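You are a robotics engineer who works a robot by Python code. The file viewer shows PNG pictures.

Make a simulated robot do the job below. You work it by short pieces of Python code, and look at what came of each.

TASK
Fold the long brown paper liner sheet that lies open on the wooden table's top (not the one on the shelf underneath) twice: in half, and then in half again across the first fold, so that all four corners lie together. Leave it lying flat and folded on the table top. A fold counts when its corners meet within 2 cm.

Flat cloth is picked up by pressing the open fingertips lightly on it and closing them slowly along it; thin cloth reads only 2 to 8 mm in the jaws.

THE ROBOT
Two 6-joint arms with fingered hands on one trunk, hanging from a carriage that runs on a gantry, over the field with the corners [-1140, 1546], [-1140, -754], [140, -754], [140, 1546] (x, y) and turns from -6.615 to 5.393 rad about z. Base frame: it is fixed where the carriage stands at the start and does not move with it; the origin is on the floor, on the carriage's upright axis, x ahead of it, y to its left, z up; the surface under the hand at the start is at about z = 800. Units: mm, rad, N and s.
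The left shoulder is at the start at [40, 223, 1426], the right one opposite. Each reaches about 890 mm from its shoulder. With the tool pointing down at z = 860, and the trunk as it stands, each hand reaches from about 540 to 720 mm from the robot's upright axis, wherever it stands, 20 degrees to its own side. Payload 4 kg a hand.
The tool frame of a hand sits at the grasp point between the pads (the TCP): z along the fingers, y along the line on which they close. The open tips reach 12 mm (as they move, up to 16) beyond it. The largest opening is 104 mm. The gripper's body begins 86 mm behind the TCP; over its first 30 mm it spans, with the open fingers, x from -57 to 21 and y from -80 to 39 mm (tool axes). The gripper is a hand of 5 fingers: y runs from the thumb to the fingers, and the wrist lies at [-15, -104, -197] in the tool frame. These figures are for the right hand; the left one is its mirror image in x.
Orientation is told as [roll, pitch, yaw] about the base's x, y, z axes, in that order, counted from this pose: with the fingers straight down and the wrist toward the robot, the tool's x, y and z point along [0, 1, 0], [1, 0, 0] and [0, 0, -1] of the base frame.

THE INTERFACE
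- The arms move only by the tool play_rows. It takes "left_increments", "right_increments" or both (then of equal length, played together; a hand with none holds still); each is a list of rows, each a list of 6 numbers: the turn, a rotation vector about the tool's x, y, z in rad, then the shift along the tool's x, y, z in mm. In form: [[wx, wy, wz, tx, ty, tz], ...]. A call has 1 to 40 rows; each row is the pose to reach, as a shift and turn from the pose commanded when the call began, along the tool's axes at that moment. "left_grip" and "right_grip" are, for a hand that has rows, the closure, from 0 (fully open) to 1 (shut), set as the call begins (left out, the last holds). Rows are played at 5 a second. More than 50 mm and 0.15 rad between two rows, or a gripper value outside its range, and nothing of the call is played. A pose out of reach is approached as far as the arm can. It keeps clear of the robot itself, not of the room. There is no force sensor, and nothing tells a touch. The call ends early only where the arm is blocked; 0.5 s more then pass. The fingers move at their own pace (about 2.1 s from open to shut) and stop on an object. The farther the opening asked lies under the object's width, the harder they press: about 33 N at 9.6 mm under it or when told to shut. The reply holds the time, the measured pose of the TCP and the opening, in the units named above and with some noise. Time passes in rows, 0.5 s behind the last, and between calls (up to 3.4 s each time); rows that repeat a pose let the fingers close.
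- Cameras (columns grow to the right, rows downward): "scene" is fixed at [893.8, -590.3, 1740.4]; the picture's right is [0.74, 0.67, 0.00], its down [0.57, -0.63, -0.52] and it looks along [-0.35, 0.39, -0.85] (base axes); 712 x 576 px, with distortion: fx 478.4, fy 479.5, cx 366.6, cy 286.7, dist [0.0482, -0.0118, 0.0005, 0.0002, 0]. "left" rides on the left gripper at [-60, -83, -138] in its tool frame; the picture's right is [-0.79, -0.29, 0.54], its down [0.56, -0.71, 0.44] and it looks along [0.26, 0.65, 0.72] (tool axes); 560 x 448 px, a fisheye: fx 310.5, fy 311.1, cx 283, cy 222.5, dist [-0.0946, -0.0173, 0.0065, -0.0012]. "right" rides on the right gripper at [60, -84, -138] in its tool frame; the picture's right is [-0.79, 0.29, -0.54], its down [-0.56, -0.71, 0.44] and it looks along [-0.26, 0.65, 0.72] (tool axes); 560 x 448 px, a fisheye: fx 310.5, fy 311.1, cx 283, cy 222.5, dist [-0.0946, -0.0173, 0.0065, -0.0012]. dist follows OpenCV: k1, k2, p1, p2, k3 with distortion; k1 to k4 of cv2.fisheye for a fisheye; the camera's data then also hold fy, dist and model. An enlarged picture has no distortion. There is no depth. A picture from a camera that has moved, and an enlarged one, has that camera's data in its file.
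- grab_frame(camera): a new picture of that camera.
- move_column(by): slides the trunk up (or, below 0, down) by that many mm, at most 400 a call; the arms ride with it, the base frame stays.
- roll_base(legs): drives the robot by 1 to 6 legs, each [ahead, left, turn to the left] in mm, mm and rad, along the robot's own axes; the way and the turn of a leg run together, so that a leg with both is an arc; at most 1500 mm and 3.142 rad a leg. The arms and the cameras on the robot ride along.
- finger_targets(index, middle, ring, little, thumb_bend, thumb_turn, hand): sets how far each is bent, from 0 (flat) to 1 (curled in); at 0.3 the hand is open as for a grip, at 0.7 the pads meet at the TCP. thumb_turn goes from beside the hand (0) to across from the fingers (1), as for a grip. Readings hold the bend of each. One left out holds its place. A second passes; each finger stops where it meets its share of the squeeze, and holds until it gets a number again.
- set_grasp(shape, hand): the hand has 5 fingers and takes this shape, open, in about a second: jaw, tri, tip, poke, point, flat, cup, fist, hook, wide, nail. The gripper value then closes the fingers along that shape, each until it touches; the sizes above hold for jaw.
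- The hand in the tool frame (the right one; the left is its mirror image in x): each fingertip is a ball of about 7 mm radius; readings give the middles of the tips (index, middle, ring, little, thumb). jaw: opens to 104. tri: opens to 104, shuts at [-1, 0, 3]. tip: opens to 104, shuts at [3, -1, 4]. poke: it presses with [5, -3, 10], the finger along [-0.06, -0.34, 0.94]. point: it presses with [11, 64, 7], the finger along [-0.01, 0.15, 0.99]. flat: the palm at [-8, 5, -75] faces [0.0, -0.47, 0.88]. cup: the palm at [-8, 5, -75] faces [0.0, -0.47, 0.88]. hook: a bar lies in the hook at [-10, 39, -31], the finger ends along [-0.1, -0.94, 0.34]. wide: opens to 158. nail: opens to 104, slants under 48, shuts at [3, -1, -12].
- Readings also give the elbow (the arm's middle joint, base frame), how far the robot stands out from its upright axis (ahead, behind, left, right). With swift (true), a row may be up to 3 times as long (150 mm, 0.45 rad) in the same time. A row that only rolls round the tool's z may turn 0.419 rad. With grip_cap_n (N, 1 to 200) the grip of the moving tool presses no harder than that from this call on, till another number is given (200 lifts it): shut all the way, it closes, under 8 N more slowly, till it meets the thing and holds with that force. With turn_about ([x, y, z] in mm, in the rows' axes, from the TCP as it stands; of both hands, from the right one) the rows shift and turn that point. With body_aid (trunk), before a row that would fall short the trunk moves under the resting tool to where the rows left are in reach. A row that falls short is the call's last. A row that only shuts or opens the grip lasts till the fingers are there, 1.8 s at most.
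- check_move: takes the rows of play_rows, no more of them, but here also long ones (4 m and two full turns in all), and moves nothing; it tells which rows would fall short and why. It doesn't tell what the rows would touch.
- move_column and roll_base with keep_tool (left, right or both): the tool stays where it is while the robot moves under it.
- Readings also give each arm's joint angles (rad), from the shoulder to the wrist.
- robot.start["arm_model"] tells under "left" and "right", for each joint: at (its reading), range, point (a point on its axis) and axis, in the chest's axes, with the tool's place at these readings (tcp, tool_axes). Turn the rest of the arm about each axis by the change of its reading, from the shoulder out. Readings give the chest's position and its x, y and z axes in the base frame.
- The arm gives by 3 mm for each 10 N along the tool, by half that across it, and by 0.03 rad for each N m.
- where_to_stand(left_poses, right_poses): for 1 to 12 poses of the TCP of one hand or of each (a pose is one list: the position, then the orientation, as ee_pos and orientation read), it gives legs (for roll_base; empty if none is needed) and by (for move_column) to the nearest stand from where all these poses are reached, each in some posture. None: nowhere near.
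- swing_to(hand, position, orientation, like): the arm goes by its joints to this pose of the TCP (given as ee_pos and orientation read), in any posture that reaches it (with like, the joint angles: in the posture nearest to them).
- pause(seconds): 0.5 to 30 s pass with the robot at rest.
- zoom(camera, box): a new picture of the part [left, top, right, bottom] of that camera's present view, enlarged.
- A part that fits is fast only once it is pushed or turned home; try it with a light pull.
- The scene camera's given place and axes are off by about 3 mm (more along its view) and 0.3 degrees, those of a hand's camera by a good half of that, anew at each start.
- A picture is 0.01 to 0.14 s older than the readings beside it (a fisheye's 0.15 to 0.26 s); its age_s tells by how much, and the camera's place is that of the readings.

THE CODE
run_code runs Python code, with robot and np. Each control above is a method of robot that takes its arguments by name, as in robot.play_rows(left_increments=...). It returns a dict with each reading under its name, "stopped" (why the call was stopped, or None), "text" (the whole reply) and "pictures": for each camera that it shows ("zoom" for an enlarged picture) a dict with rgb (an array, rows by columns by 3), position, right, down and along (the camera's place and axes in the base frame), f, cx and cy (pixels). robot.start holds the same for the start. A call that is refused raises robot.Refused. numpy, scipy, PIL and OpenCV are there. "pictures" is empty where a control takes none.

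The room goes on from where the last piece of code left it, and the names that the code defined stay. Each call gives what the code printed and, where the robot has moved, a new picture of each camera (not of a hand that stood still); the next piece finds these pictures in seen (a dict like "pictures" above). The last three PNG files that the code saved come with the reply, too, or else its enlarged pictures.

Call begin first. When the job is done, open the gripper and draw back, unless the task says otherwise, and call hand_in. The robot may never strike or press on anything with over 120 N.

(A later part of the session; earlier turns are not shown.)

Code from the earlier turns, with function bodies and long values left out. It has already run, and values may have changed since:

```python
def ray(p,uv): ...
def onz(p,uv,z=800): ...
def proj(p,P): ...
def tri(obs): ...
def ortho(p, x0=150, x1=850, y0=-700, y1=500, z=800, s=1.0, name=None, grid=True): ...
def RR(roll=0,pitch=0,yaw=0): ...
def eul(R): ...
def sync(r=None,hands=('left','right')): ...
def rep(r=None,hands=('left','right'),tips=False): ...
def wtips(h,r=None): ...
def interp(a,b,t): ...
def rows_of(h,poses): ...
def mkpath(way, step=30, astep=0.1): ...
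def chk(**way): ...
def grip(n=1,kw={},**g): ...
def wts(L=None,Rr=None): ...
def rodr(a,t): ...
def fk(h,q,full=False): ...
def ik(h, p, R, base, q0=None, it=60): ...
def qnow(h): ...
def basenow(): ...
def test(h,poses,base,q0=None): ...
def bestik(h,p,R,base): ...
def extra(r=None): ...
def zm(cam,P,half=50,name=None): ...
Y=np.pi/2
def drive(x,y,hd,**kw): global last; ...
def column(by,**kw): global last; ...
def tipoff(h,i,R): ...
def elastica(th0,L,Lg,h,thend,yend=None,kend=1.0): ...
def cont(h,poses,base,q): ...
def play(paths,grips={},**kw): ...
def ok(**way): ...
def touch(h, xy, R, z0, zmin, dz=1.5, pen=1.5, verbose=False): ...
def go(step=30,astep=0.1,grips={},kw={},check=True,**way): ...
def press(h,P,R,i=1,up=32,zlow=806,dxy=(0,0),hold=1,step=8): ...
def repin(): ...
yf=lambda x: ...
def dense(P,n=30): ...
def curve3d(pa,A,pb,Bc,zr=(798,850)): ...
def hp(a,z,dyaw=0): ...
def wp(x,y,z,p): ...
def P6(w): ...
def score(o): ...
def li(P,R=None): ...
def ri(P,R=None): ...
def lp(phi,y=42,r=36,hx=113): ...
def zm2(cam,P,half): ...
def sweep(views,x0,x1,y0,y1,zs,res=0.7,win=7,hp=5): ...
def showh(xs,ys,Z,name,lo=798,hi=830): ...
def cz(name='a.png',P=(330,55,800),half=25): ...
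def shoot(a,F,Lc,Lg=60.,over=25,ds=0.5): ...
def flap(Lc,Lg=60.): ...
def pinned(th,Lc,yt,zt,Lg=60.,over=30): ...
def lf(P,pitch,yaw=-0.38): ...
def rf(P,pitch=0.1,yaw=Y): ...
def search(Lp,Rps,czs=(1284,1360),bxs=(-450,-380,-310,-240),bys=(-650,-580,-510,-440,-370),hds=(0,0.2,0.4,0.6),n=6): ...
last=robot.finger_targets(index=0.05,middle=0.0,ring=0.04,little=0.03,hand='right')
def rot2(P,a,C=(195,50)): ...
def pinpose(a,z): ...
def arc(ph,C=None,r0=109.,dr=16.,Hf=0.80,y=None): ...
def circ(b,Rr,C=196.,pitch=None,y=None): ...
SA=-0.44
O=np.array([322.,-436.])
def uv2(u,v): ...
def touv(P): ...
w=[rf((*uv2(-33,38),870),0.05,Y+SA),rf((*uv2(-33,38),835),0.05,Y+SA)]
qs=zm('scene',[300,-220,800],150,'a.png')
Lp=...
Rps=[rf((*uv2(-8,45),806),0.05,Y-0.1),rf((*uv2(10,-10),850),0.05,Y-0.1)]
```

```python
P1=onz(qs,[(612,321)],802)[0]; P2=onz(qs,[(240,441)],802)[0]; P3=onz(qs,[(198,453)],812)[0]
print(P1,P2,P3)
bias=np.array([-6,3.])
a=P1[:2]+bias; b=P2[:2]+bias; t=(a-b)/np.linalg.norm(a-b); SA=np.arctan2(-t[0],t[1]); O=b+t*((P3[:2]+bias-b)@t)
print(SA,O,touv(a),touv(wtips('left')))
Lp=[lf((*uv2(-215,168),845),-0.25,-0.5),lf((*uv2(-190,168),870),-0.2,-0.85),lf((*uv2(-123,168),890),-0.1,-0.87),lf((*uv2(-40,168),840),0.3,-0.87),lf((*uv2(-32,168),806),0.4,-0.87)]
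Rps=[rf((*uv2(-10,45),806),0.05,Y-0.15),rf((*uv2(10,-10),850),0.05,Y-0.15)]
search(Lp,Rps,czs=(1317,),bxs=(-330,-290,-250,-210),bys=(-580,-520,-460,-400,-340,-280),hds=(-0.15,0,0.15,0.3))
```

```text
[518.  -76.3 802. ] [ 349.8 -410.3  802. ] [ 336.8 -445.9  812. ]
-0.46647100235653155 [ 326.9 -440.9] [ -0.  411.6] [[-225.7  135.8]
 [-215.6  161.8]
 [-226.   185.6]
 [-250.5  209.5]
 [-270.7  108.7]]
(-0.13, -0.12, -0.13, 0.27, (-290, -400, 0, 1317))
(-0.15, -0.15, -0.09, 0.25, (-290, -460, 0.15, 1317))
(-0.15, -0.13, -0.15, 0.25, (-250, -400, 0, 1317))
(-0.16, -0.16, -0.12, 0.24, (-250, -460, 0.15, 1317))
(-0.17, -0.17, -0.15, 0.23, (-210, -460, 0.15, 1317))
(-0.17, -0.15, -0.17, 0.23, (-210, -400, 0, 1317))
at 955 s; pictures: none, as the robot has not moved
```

```python
go(right=[rf((*uv2(-10,-50),905),0.05,Y+SA)],step=20)
b0=np.array(last['robot x, y, heading']); b1=np.array([-285,-415,0.04])
for f in (1/3,2/3,1):
    b=b0+(b1-b0)*f
    drive(*b,keep_tool='left')
    print(wtips('left')[1],wtips('right')[1])
    if last['stopped']: break
qs=zm('scene',[300,-220,800],150,'a.png')
```

```text
base [-322.1, -495.5, 0.302] [-323.9, -494.5, 1317.5] None
[ 205.2 -194.7  844.6] [ 315.2 -520.   906.6]
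base [-304.9, -454.6, 0.171] [-305.4, -454.3, 1318.5] None
[ 204.7 -194.8  845.1] [ 325.4 -563.5  907.2]
base [-284.6, -414.1, 0.036] [-285.8, -415.8, 1318.7] None
[ 204.4 -196.   845.4] [ 323.8 -608.   907.2]
at 964 s; pictures: scene, right, a.png
```

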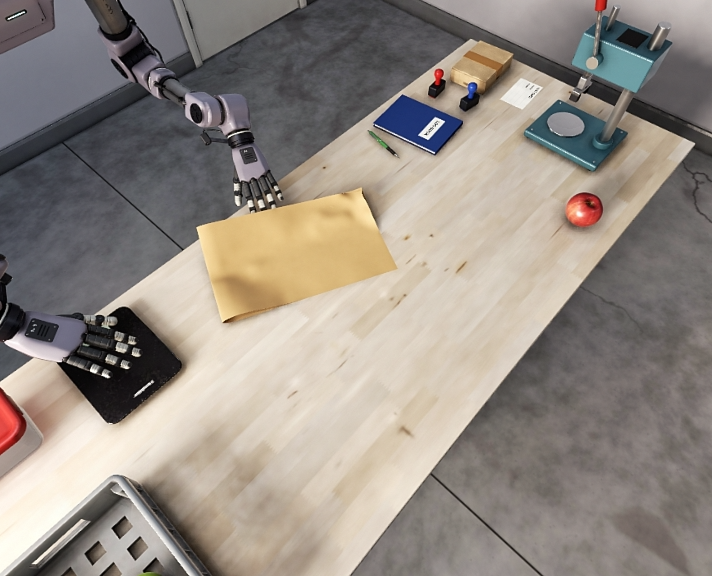

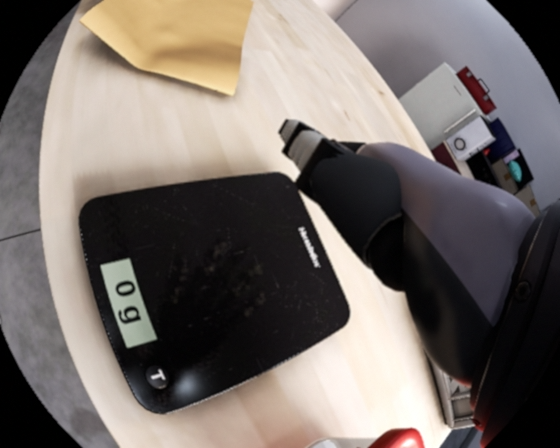

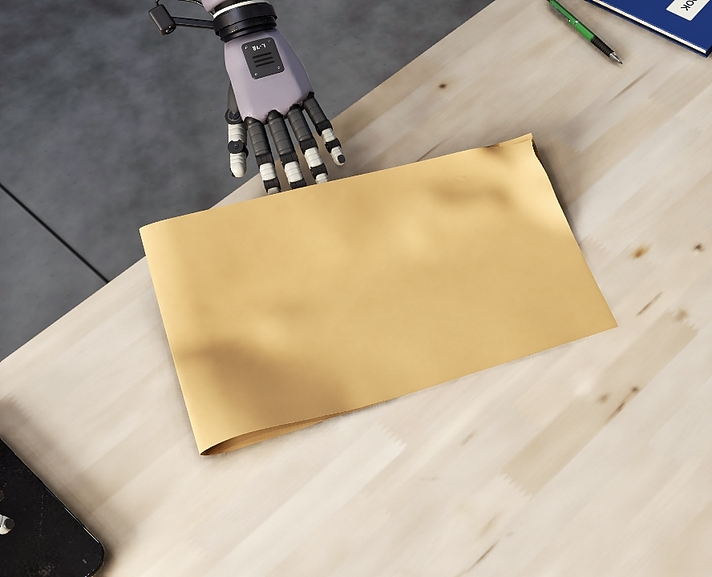

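```python
def frame(qs,a,b,c):
    global SA,O
    P1=onz(qs,[a],802)[0]; P2=onz(qs,[b],802)[0]; P3=onz(qs,[c],812)[0]
    a=P1[:2]+bias; b=P2[:2]+bias; t=(a-b)/np.linalg.norm(a-b); SA=np.arctan2(-t[0],t[1]); O=b+t*((P3[:2]+bias-b)@t)
    print('SA',round(SA,3),'O',O,'far corner v',touv(a))
frame(qs,(618,326),(243,443),(202,454))
print(touv(wtips('left')))
YP=Y-0.17
w=[rf((*uv2(-33,0),890),0.05,YP),rf((*uv2(-33,45),840),0.05,YP)]
print(ok(right=w+[rf((*uv2(-33,45),804),0.05,YP)]))
go(right=w,step=20)
go(right=[rf((*uv2(-33,45),804.5),0.05,YP)],step=6)
rep(hands=('right',),tips=True); print(touv(wtips('right')))
v0=touv(wtips('left'))[1][1]
go(left=[lf((*uv2(-215,v0),825),-0.22,-0.5),lf((*uv2(-203,v0+3),822),-0.22,-0.8)],step=4,astep=0.05)
qb=zm('right',[220,-300,830],130,'b.png')
qs=zm('scene',[300,-220,800],150,'a.png')
```

```text
SA -0.479 O [ 330.6 -439.2] far corner v [ -0.  411.6]
[[-233.7  131.5]
 [-224.   157.7]
 [-234.8  181.3]
 [-259.7  204.8]
 [-278.3  103.7]]
every row is in reach
right [ 294.4 -488.9  791.4] d [ 0.8 -1.1  1.7] ori [-0.002, 0.036, 1.404] w 37.0 bend [0.03, 0.0, 0.03, 0.03, 0.7, 0.0]
   tips [[295.7, -395.3, 807.9], [321.7, -384.5, 808.1], [345.5, -400.7, 807.9], [365.3, -425.1, 823.1], [264.3, -425.8, 835.7]]
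[[-51.2  22.9]
 [-33.1  44.4]
 [ -4.5  41. ]
 [ 24.3  28.5]
 [-65.1 -18.7]]
at 973 s; pictures: scene, right, left, b.png, a.png
```

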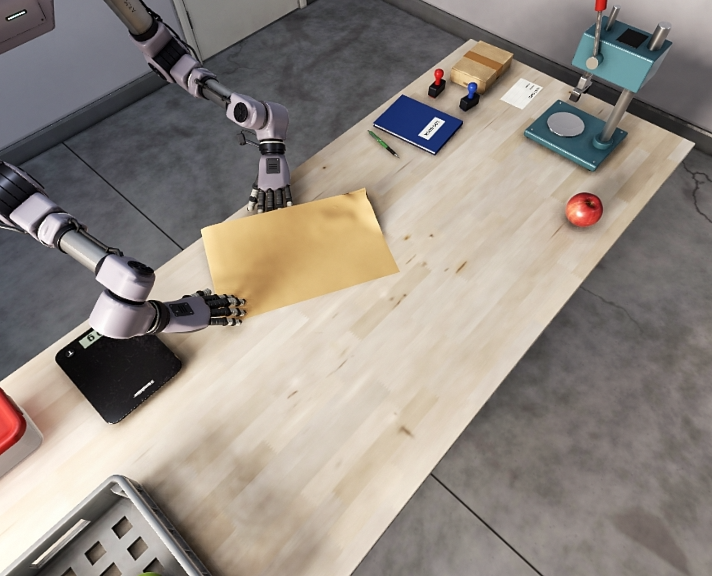

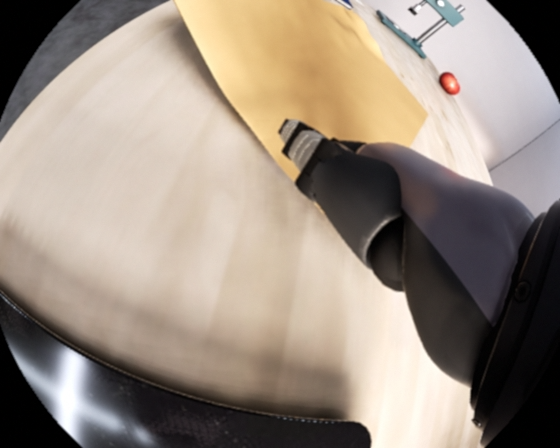

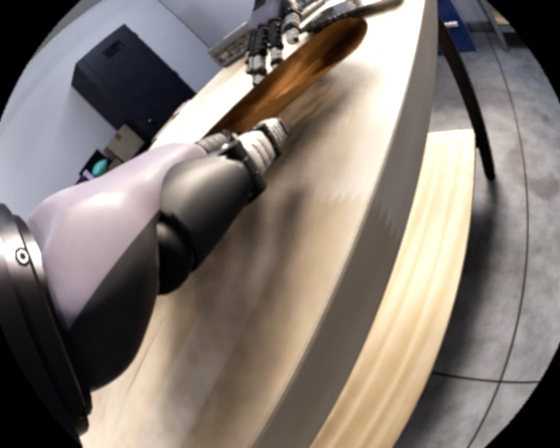

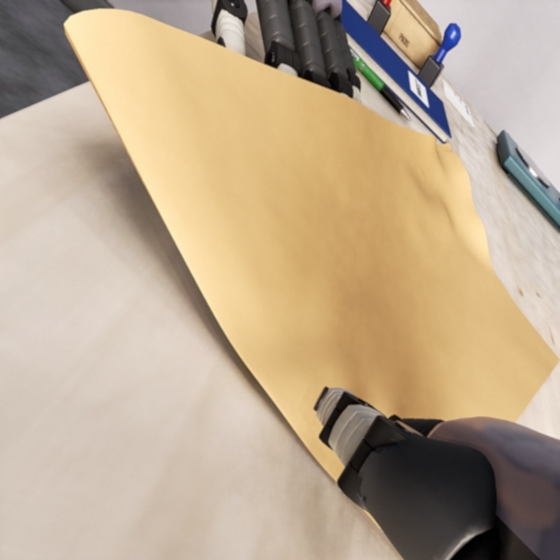

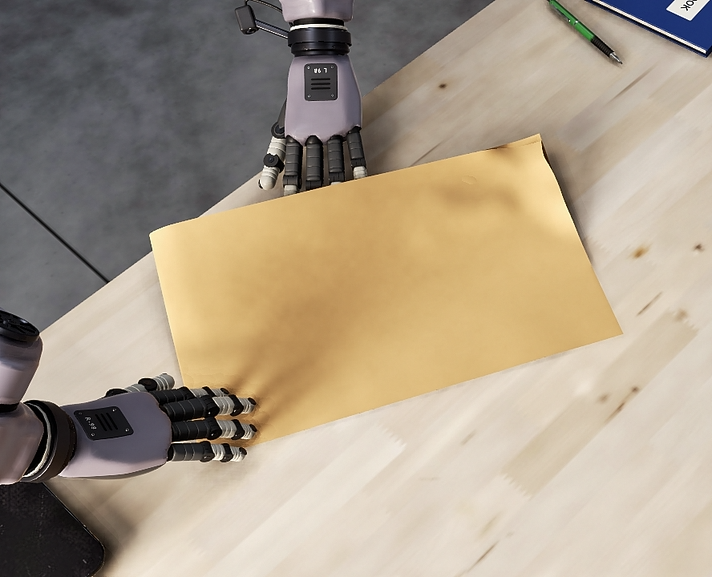

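```python
frame(qs,(622,334),(262,440),(205,456))
print(touv(wtips('left')),touv(wtips('right')))
VP=float(touv(wtips('left'))[1][1])
def circ(b,Rr,pitch=None,yaw=-0.9,du=0):
    b_=np.radians(b)
    pt=np.interp(b,[0,56,90,135,160,180],[-0.25,-0.2,-0.1,0.15,0.33,0.4]) if pitch is None else pitch
    return lf((*uv2(-123.5+du-Rr*np.cos(b_),VP),803+Rr*np.sin(b_)),pt,yaw)
print(ok(left=[circ(15,90),circ(50,90),circ(90,87),circ(135,86),circ(160,86),circ(178,86)]))
go(left=[circ(15,88)],step=5,astep=0.05)
play({'left':[circ(b,np.interp(b,[15,50,90],[88,89,86])) for b in np.arange(18,86,3)]})
qb=zm('right',[250,-370,840],130,'b.png')
qs=zm('scene',[320,-220,820],150,'a.png')
```

```text
SA -0.498 O [ 333.5 -438.1] far corner v [ -0.  409.5]
[[-224.   132.6]
 [-206.3  154.2]
 [-208.7  180.1]
 [-224.4  210.3]
 [-274.8  120.7]] [[-54.5  21.2]
 [-35.3  41.8]
 [ -6.6  38.8]
 [ 22.4  26.6]
 [-66.4 -21.8]]
every row is in reach
at 980 s; pictures: scene, left, b.png, a.png
```

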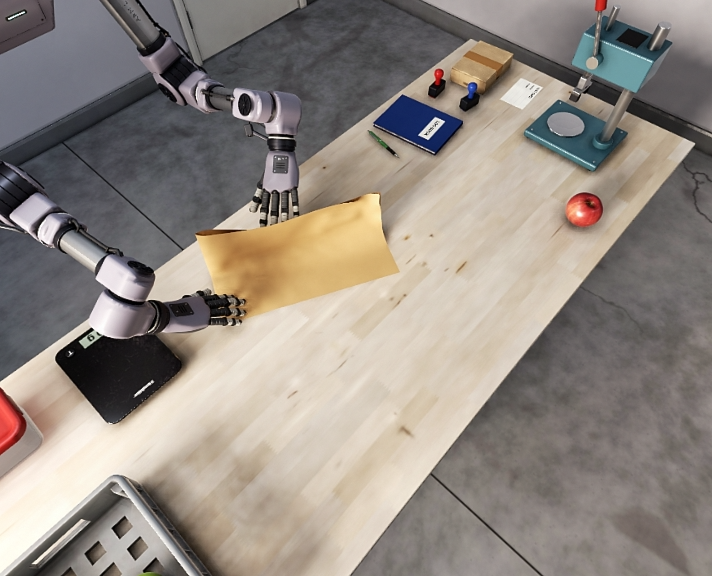

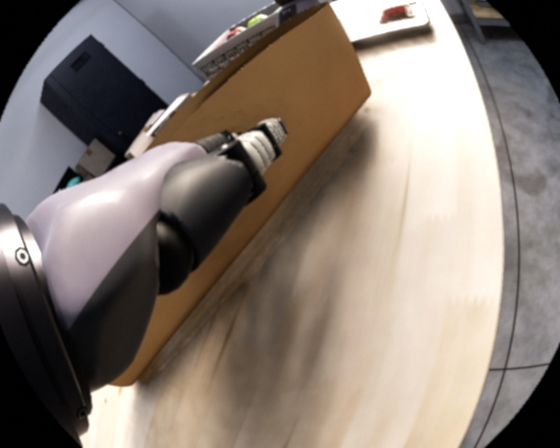

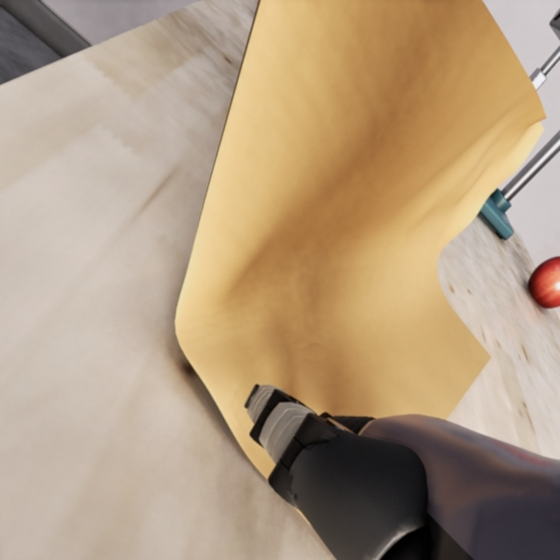

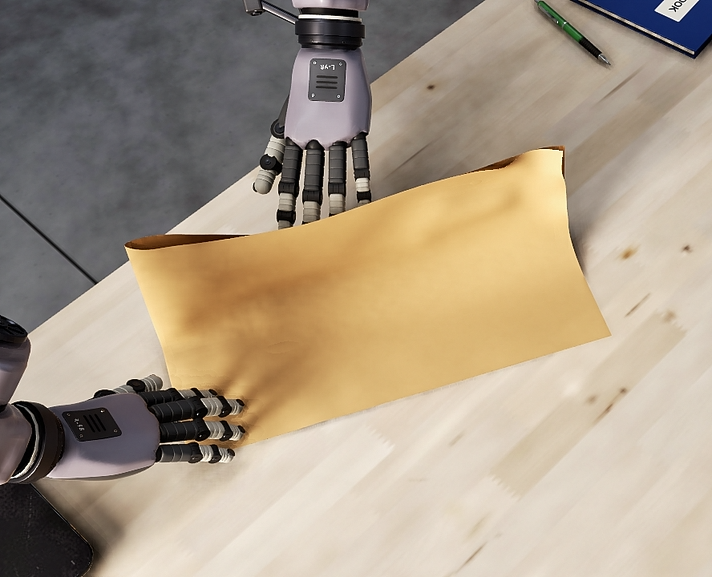

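```python
play({'left':[circ(b,np.interp(b,[84,125],[86,85])) for b in np.arange(87,127,3)]})
qb=zm('right',[270,-370,840],130,'b.png')
qs=zm('scene',[340,-230,820],150,'a.png')
```

```text
at 983 s; pictures: scene, left, b.png, a.png
```

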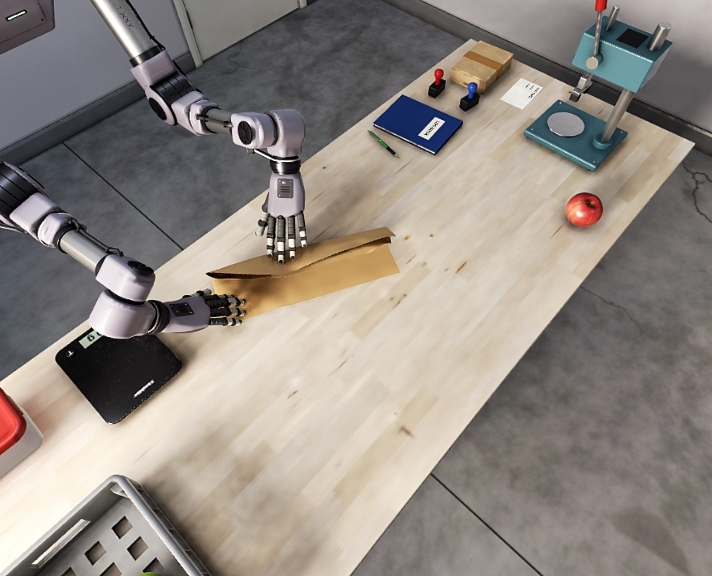

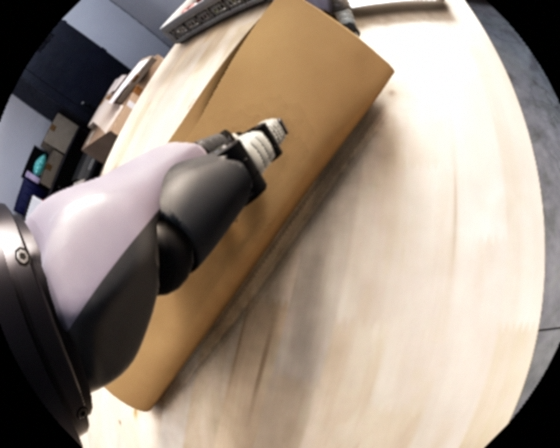

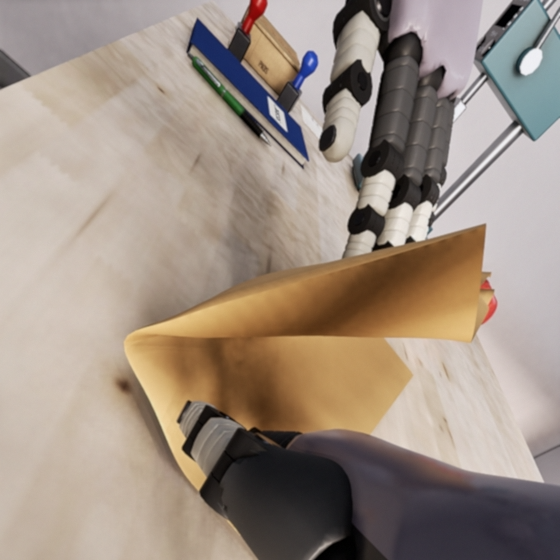

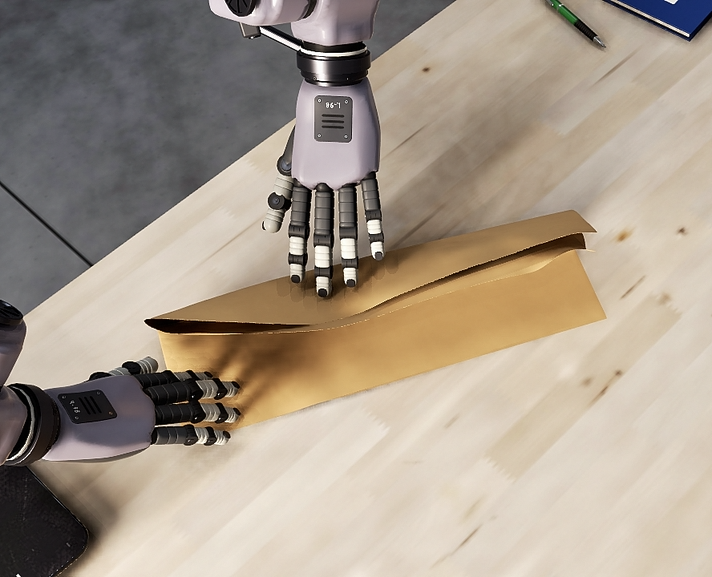

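```python
play({'left':[circ(b,np.interp(b,[125,150],[85,85])) for b in np.arange(129,151,3)]})
qb=zm('right',[300,-370,840],130,'b.png')
qs=zm('scene',[360,-230,820],130,'a.png')
```

```text
at 986 s; pictures: scene, left, b.png, a.png
```

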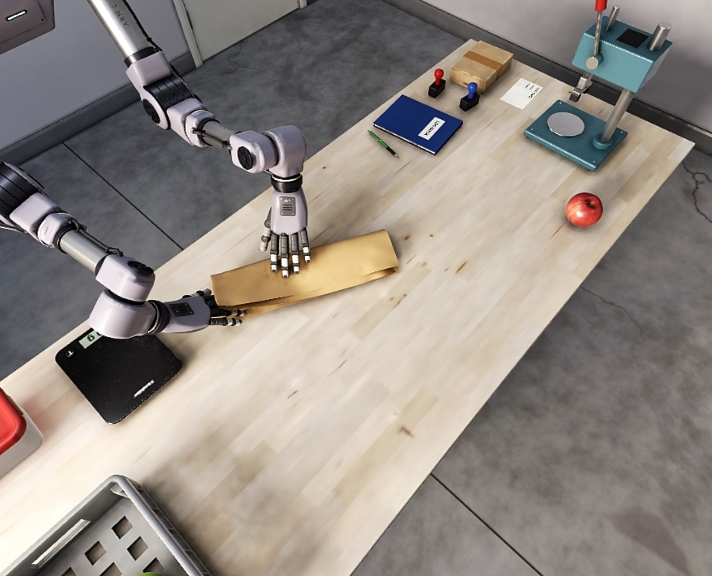

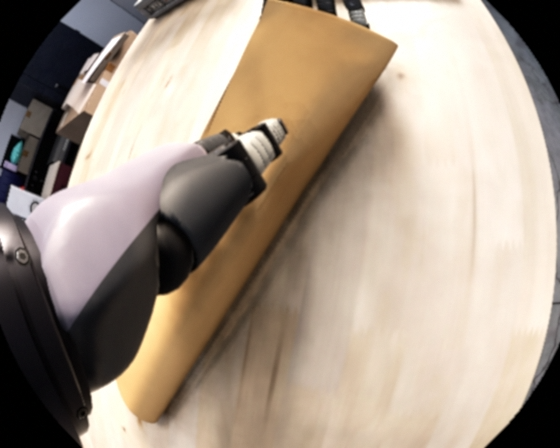

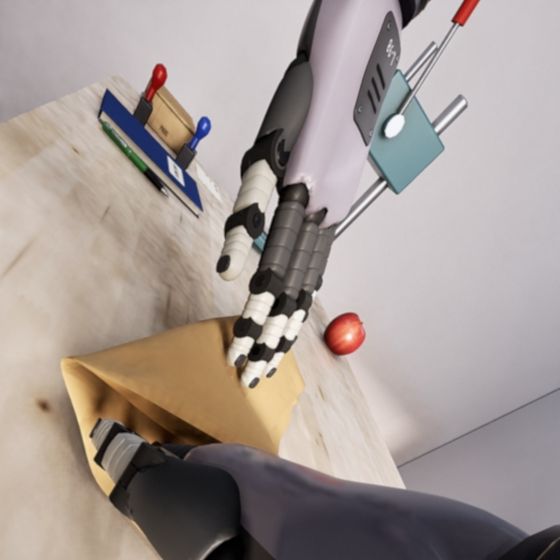

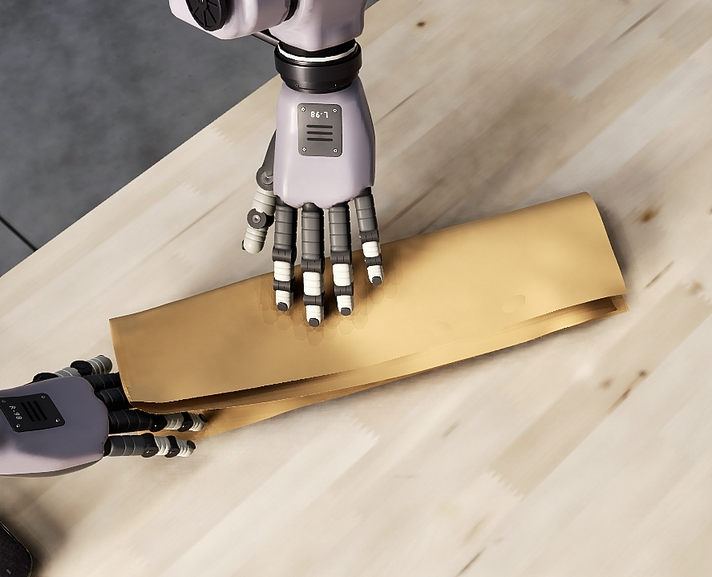

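```python
q1=zm('scene',[*uv2(-10,VP),815],40,'a.png')
q2=zm('scene',[*uv2(-15,400),815],28,'b.png')
q3=zm('right',[*uv2(-15,300),820],40,'c.png')
print(touv(wtips('left')),wtips('left')[:,2])
```

```text
[[ -67.4  135. ]
 [ -50.3  153.7]
 [ -47.1  179.4]
 [ -54.4  208.9]
 [-108.5  122.8]] [851.9 843.4 850.4 867.3 883.3]
at 986 s; pictures: a.png, b.png, c.png
```

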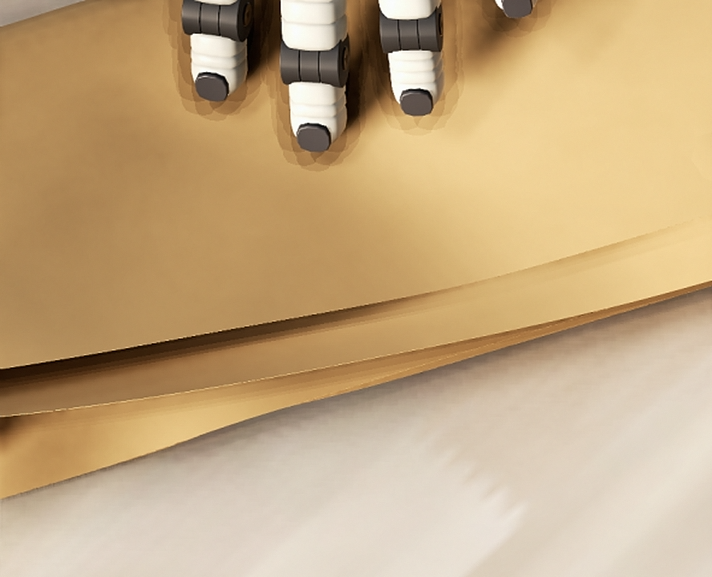

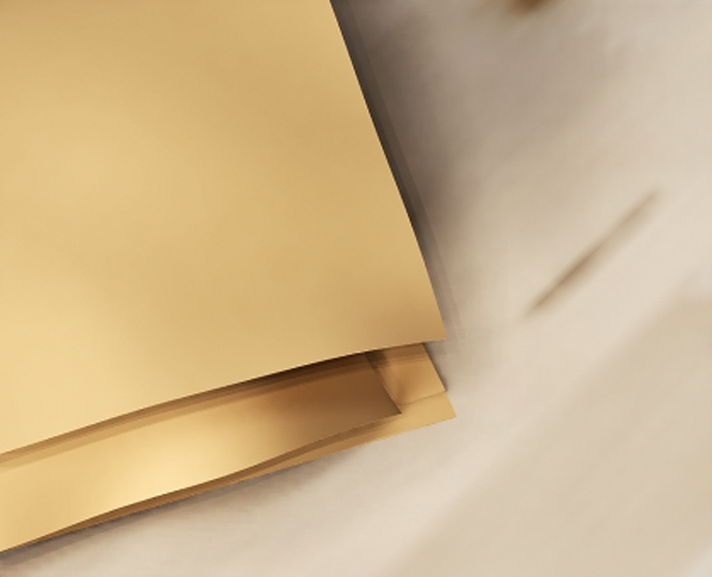

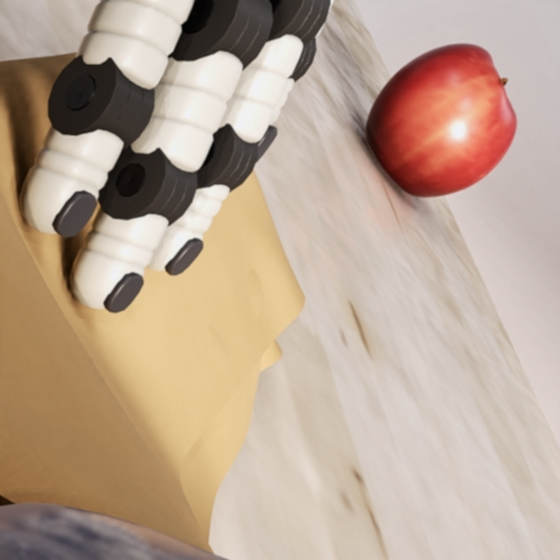

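```python
play({'left':[circ(b,85) for b in np.arange(153,172,3)]})
go(left=[lf((*uv2(-39,VP),809),0.4,-0.9)],step=2)
rep(hands=('left',),tips=True)
q1=zm('scene',[*uv2(-10,VP),810],40,'a.png')
q2=zm('scene',[*uv2(-15,400),815],28,'b.png')
q3=zm('right',[*uv2(-70,0),830],130,'c.png')
```

```text
left [ 298.9 -209.7  833.6] d [ 0.2 -2.2  1.8] ori [0.003, 0.389, -0.904] w 96.2 bend [0.0, 0.0, 0.01, 0.0, 0.7, 0.01]
   tips [[347.2, -295.7, 819.1], [371.5, -286.4, 811.2], [387.4, -266.3, 819.2], [396.8, -239.1, 838.6], [309.1, -289.9, 856.2]]
at 989 s; pictures: scene, left, a.png, b.png, c.png
```

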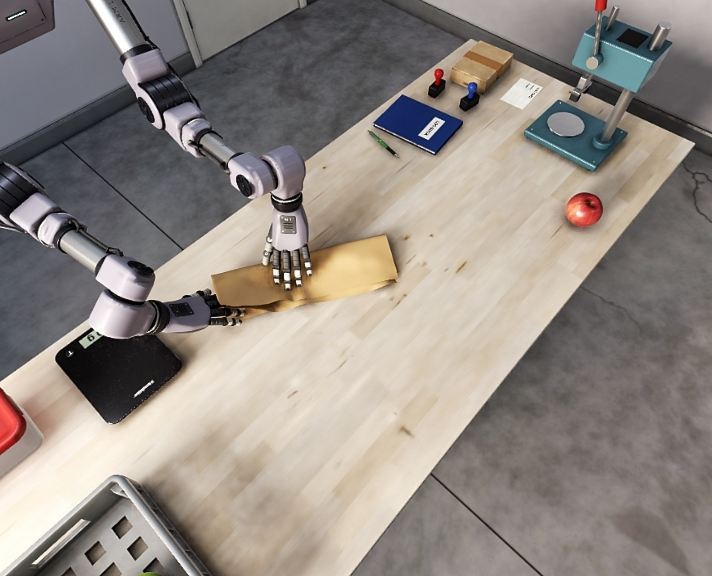

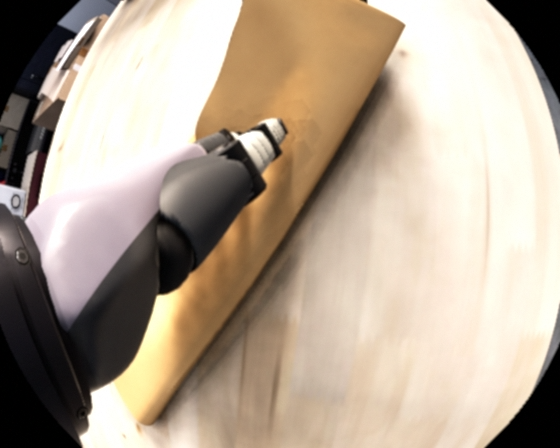

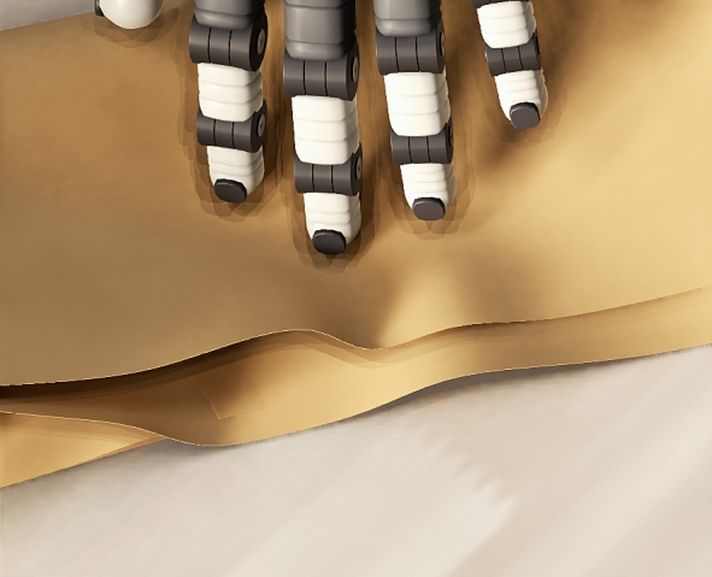

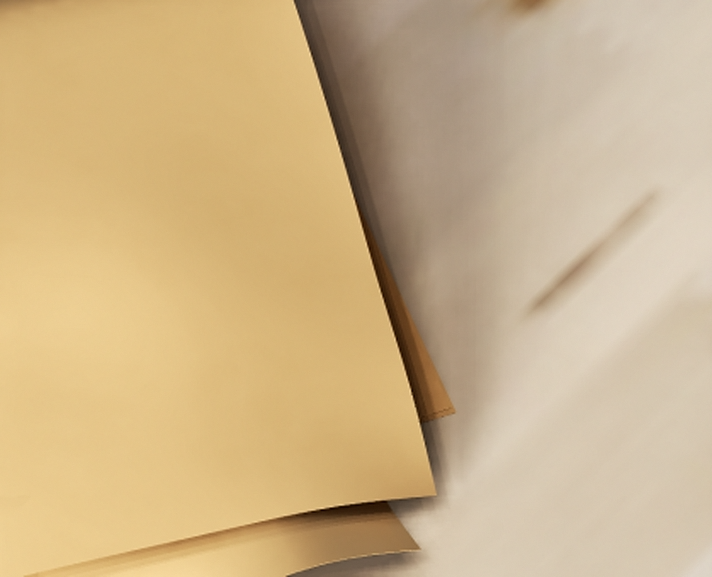

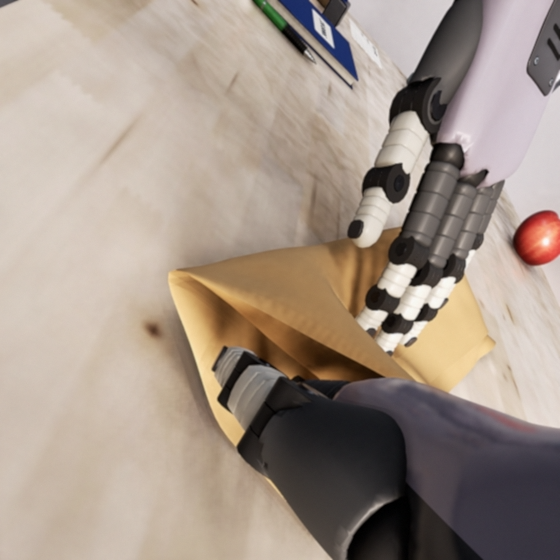

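```python
t=wtips('right')[1]; u,v=touv(t)
go(right=[rf((*uv2(u,v-2),812),0.05,YP),rf((*uv2(u+5,v-25),815),0.05,YP),rf((*uv2(u+15,v-70),818),0.05,YP)],step=5)
go(right=[rf((*uv2(u+15,v-85),870),0.05,YP)],step=15)
qs=zm('scene',[*uv2(-60,205),810],120,'a.png')
q2=zm('scene',[*uv2(-15,400),815],28,'b.png')
q3=zm('right',[*uv2(-70,0),820],130,'c.png')
```

```text
at 994 s; pictures: scene, right, left, a.png, b.png, c.png
```

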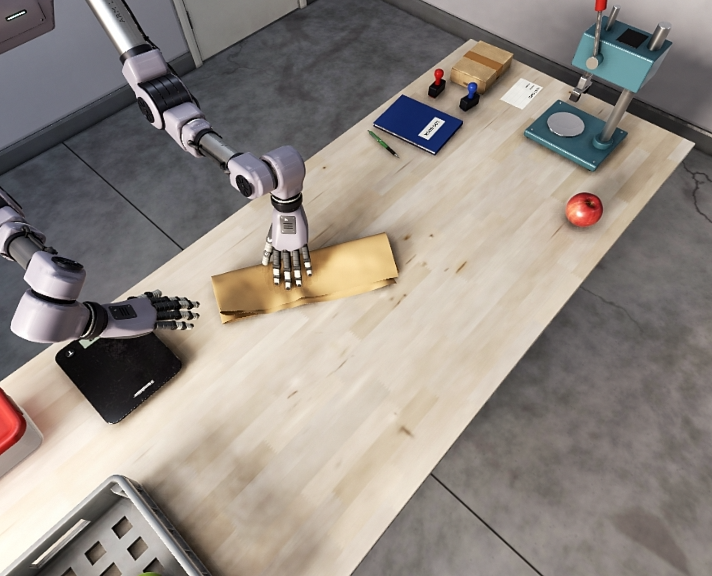

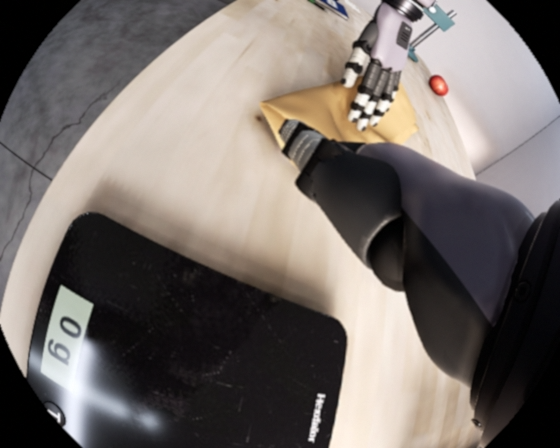

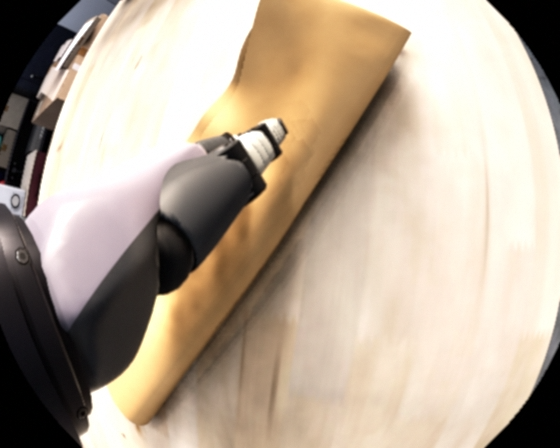

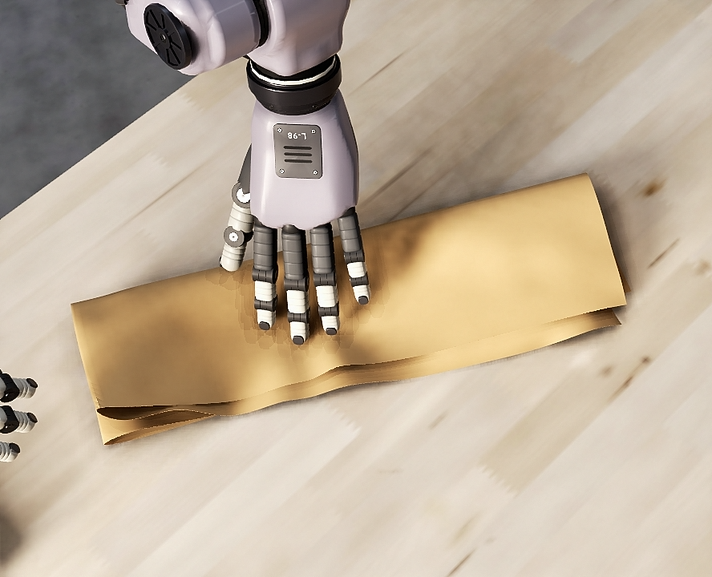

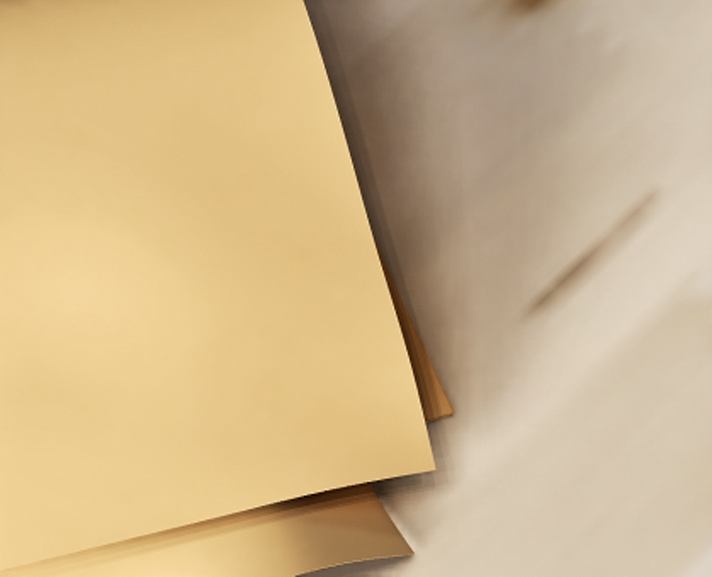

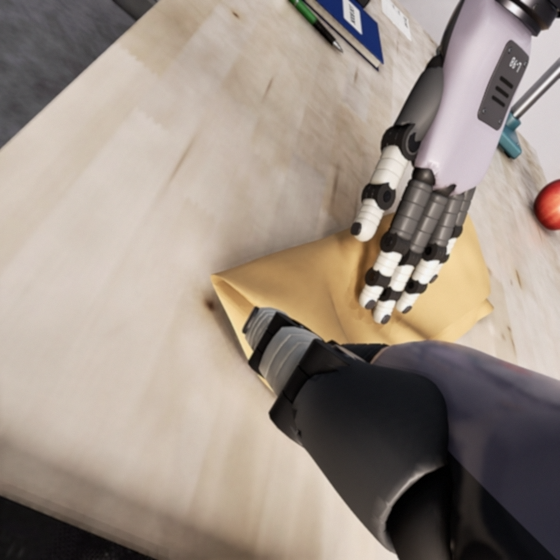

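```python
w=[rf((*uv2(45,-50),890),0.05,YP)]
print(ok(right=w)); go(right=w)
q3=zm('right',[*uv2(-60,0),820],90,'c.png')
q1=zm('scene',[*uv2(-50,40),815],45,'a.png')
q4=zm('left',[*uv2(-60,10),820],70,'b.png')
```

```text
every row is in reach
at 996 s; pictures: scene, right, c.png, a.png, b.png
```

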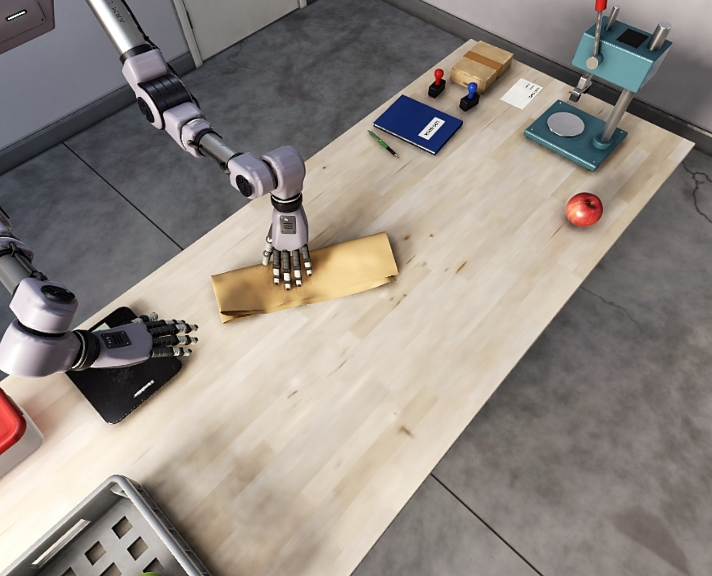

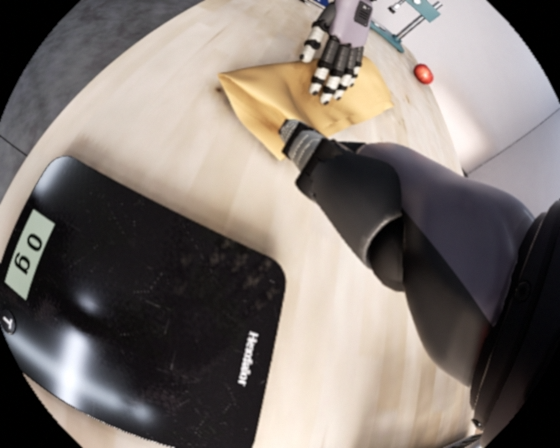

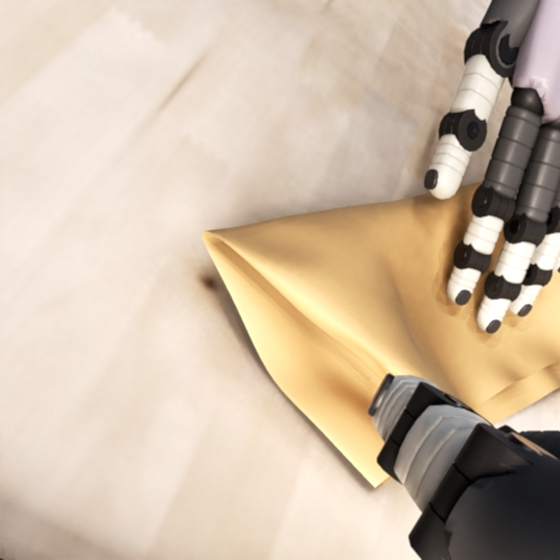

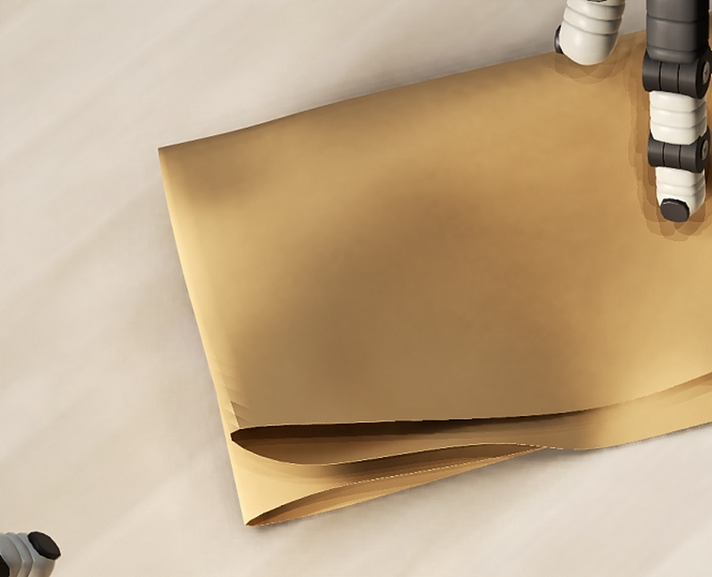

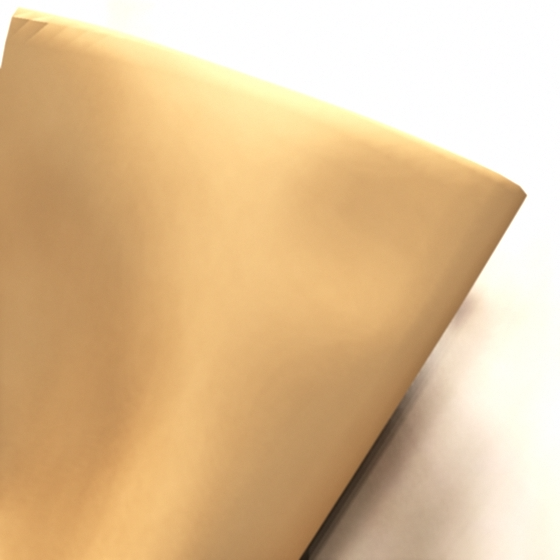

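```python
for nm,obs in (('apex',[(q3,(204,233)),(q4,(526,194))]),('apex s',[(q3,(204,233)),(q1,(159,149))]),('flap corner',[(q4,(15,10)),(q1,(232,436))]),('far corner',[(q3,(375,488)),(q1,(246,525))])):
    X,e=tri(obs); print(nm,X,touv(X),e)
print(touv(onz(q3,[(375,488)],808)))
```

```text
apex [ 226.9 -391.1  821.6] [-116.    -9.6] [2.3182999370973403, 2.318299937097298]
apex s [ 229.5 -387.8  818.6] [-115.4   -5.5] [0.707573060780617, 0.7075730607806247]
flap corner [ 338.5 -440.6  851.5] [5.6 0.2] [2.605000235571106, 2.605000235571043]
far corner [ 335.  -445.8  802. ] [ 5. -6.] [0.24200216512085088, 0.2420021651209709]
[[  5.7 -12.6]]
at 996 s; pictures: none, as the robot has not moved
```

```python
w=[rf((*uv2(-55,34),885),0.05,YP)]
print(ok(right=w+[rf((*uv2(-55,34),808),0.05,YP)])); go(right=w)
go(right=[rf((*uv2(-55,34),830),0.05,YP)],step=6)
go(right=[rf((*uv2(-55,32),810),0.05,YP)],step=3)
rep(hands=('right',),tips=True)
qs=zm('scene',[*uv2(-60,205),810],120,'a.png')
q1=zm('scene',[*uv2(-40,40),815],45,'b.png')
q3=zm('right',[*uv2(-90,20),815],130,'c.png')
```

```text
every row is in reach
right [ 274.5 -486.5  796.7] d [2.5 1.  1.5] ori [-0.002, 0.043, 1.402] w 36.7 bend [0.03, 0.0, 0.04, 0.03, 0.7, 0.0]
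   tips [[274.8, -392.6, 812.9], [302.4, -382.8, 813.1], [324.8, -399.9, 812.6], [345.6, -422.6, 827.8], [244.5, -423.0, 840.6]]
at 1003 s; pictures: scene, right, a.png, b.png, c.png
```

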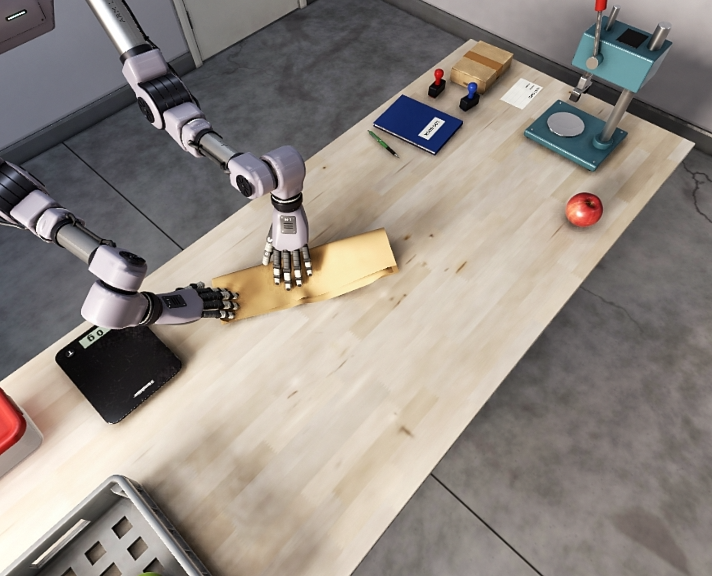

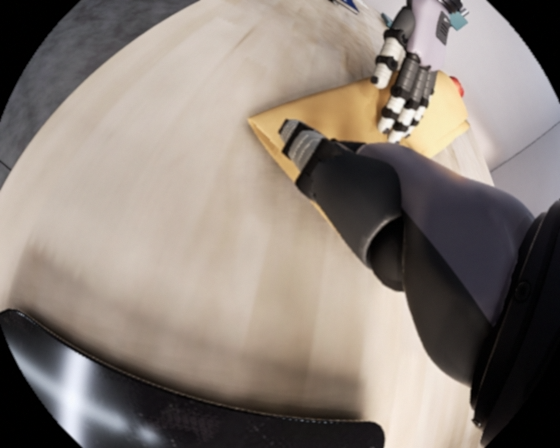

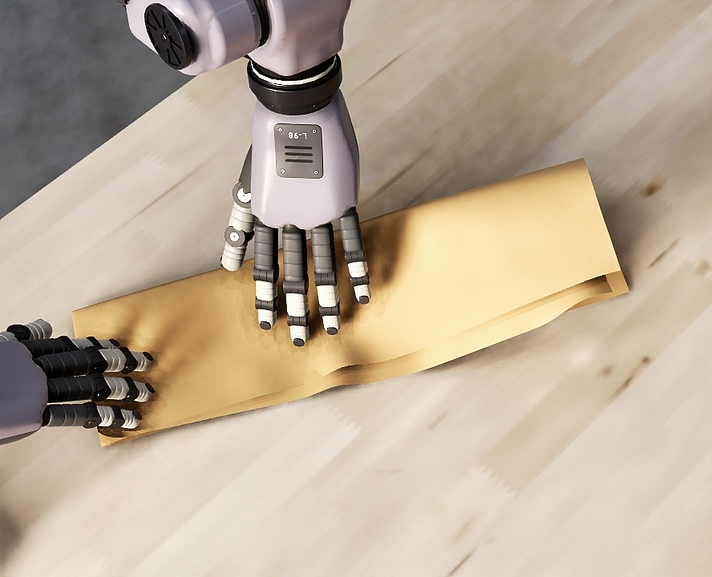

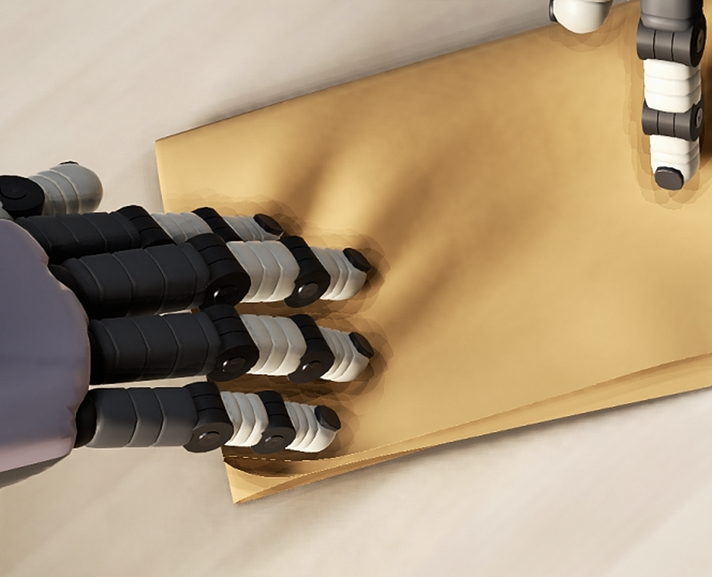

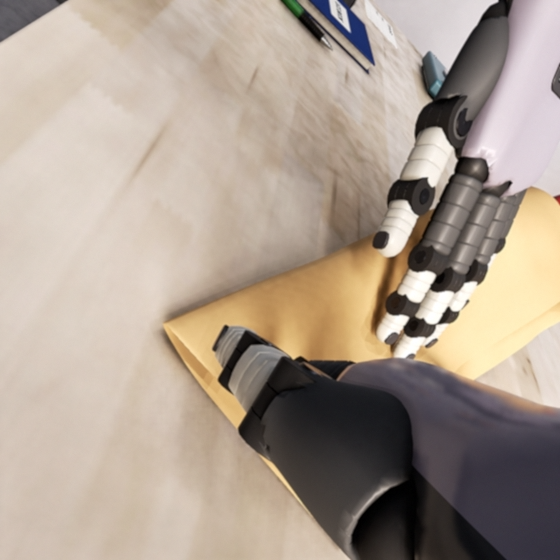

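```python
go(left=[lf((*uv2(-40,VP),828),0.4,-0.9)],step=3)
qs=zm('scene',[*uv2(-60,205),810],120,'a.png')
q2=zm('scene',[*uv2(-15,400),815],28,'b.png')
```

```text
at 1005 s; pictures: scene, left, a.png, b.png
```

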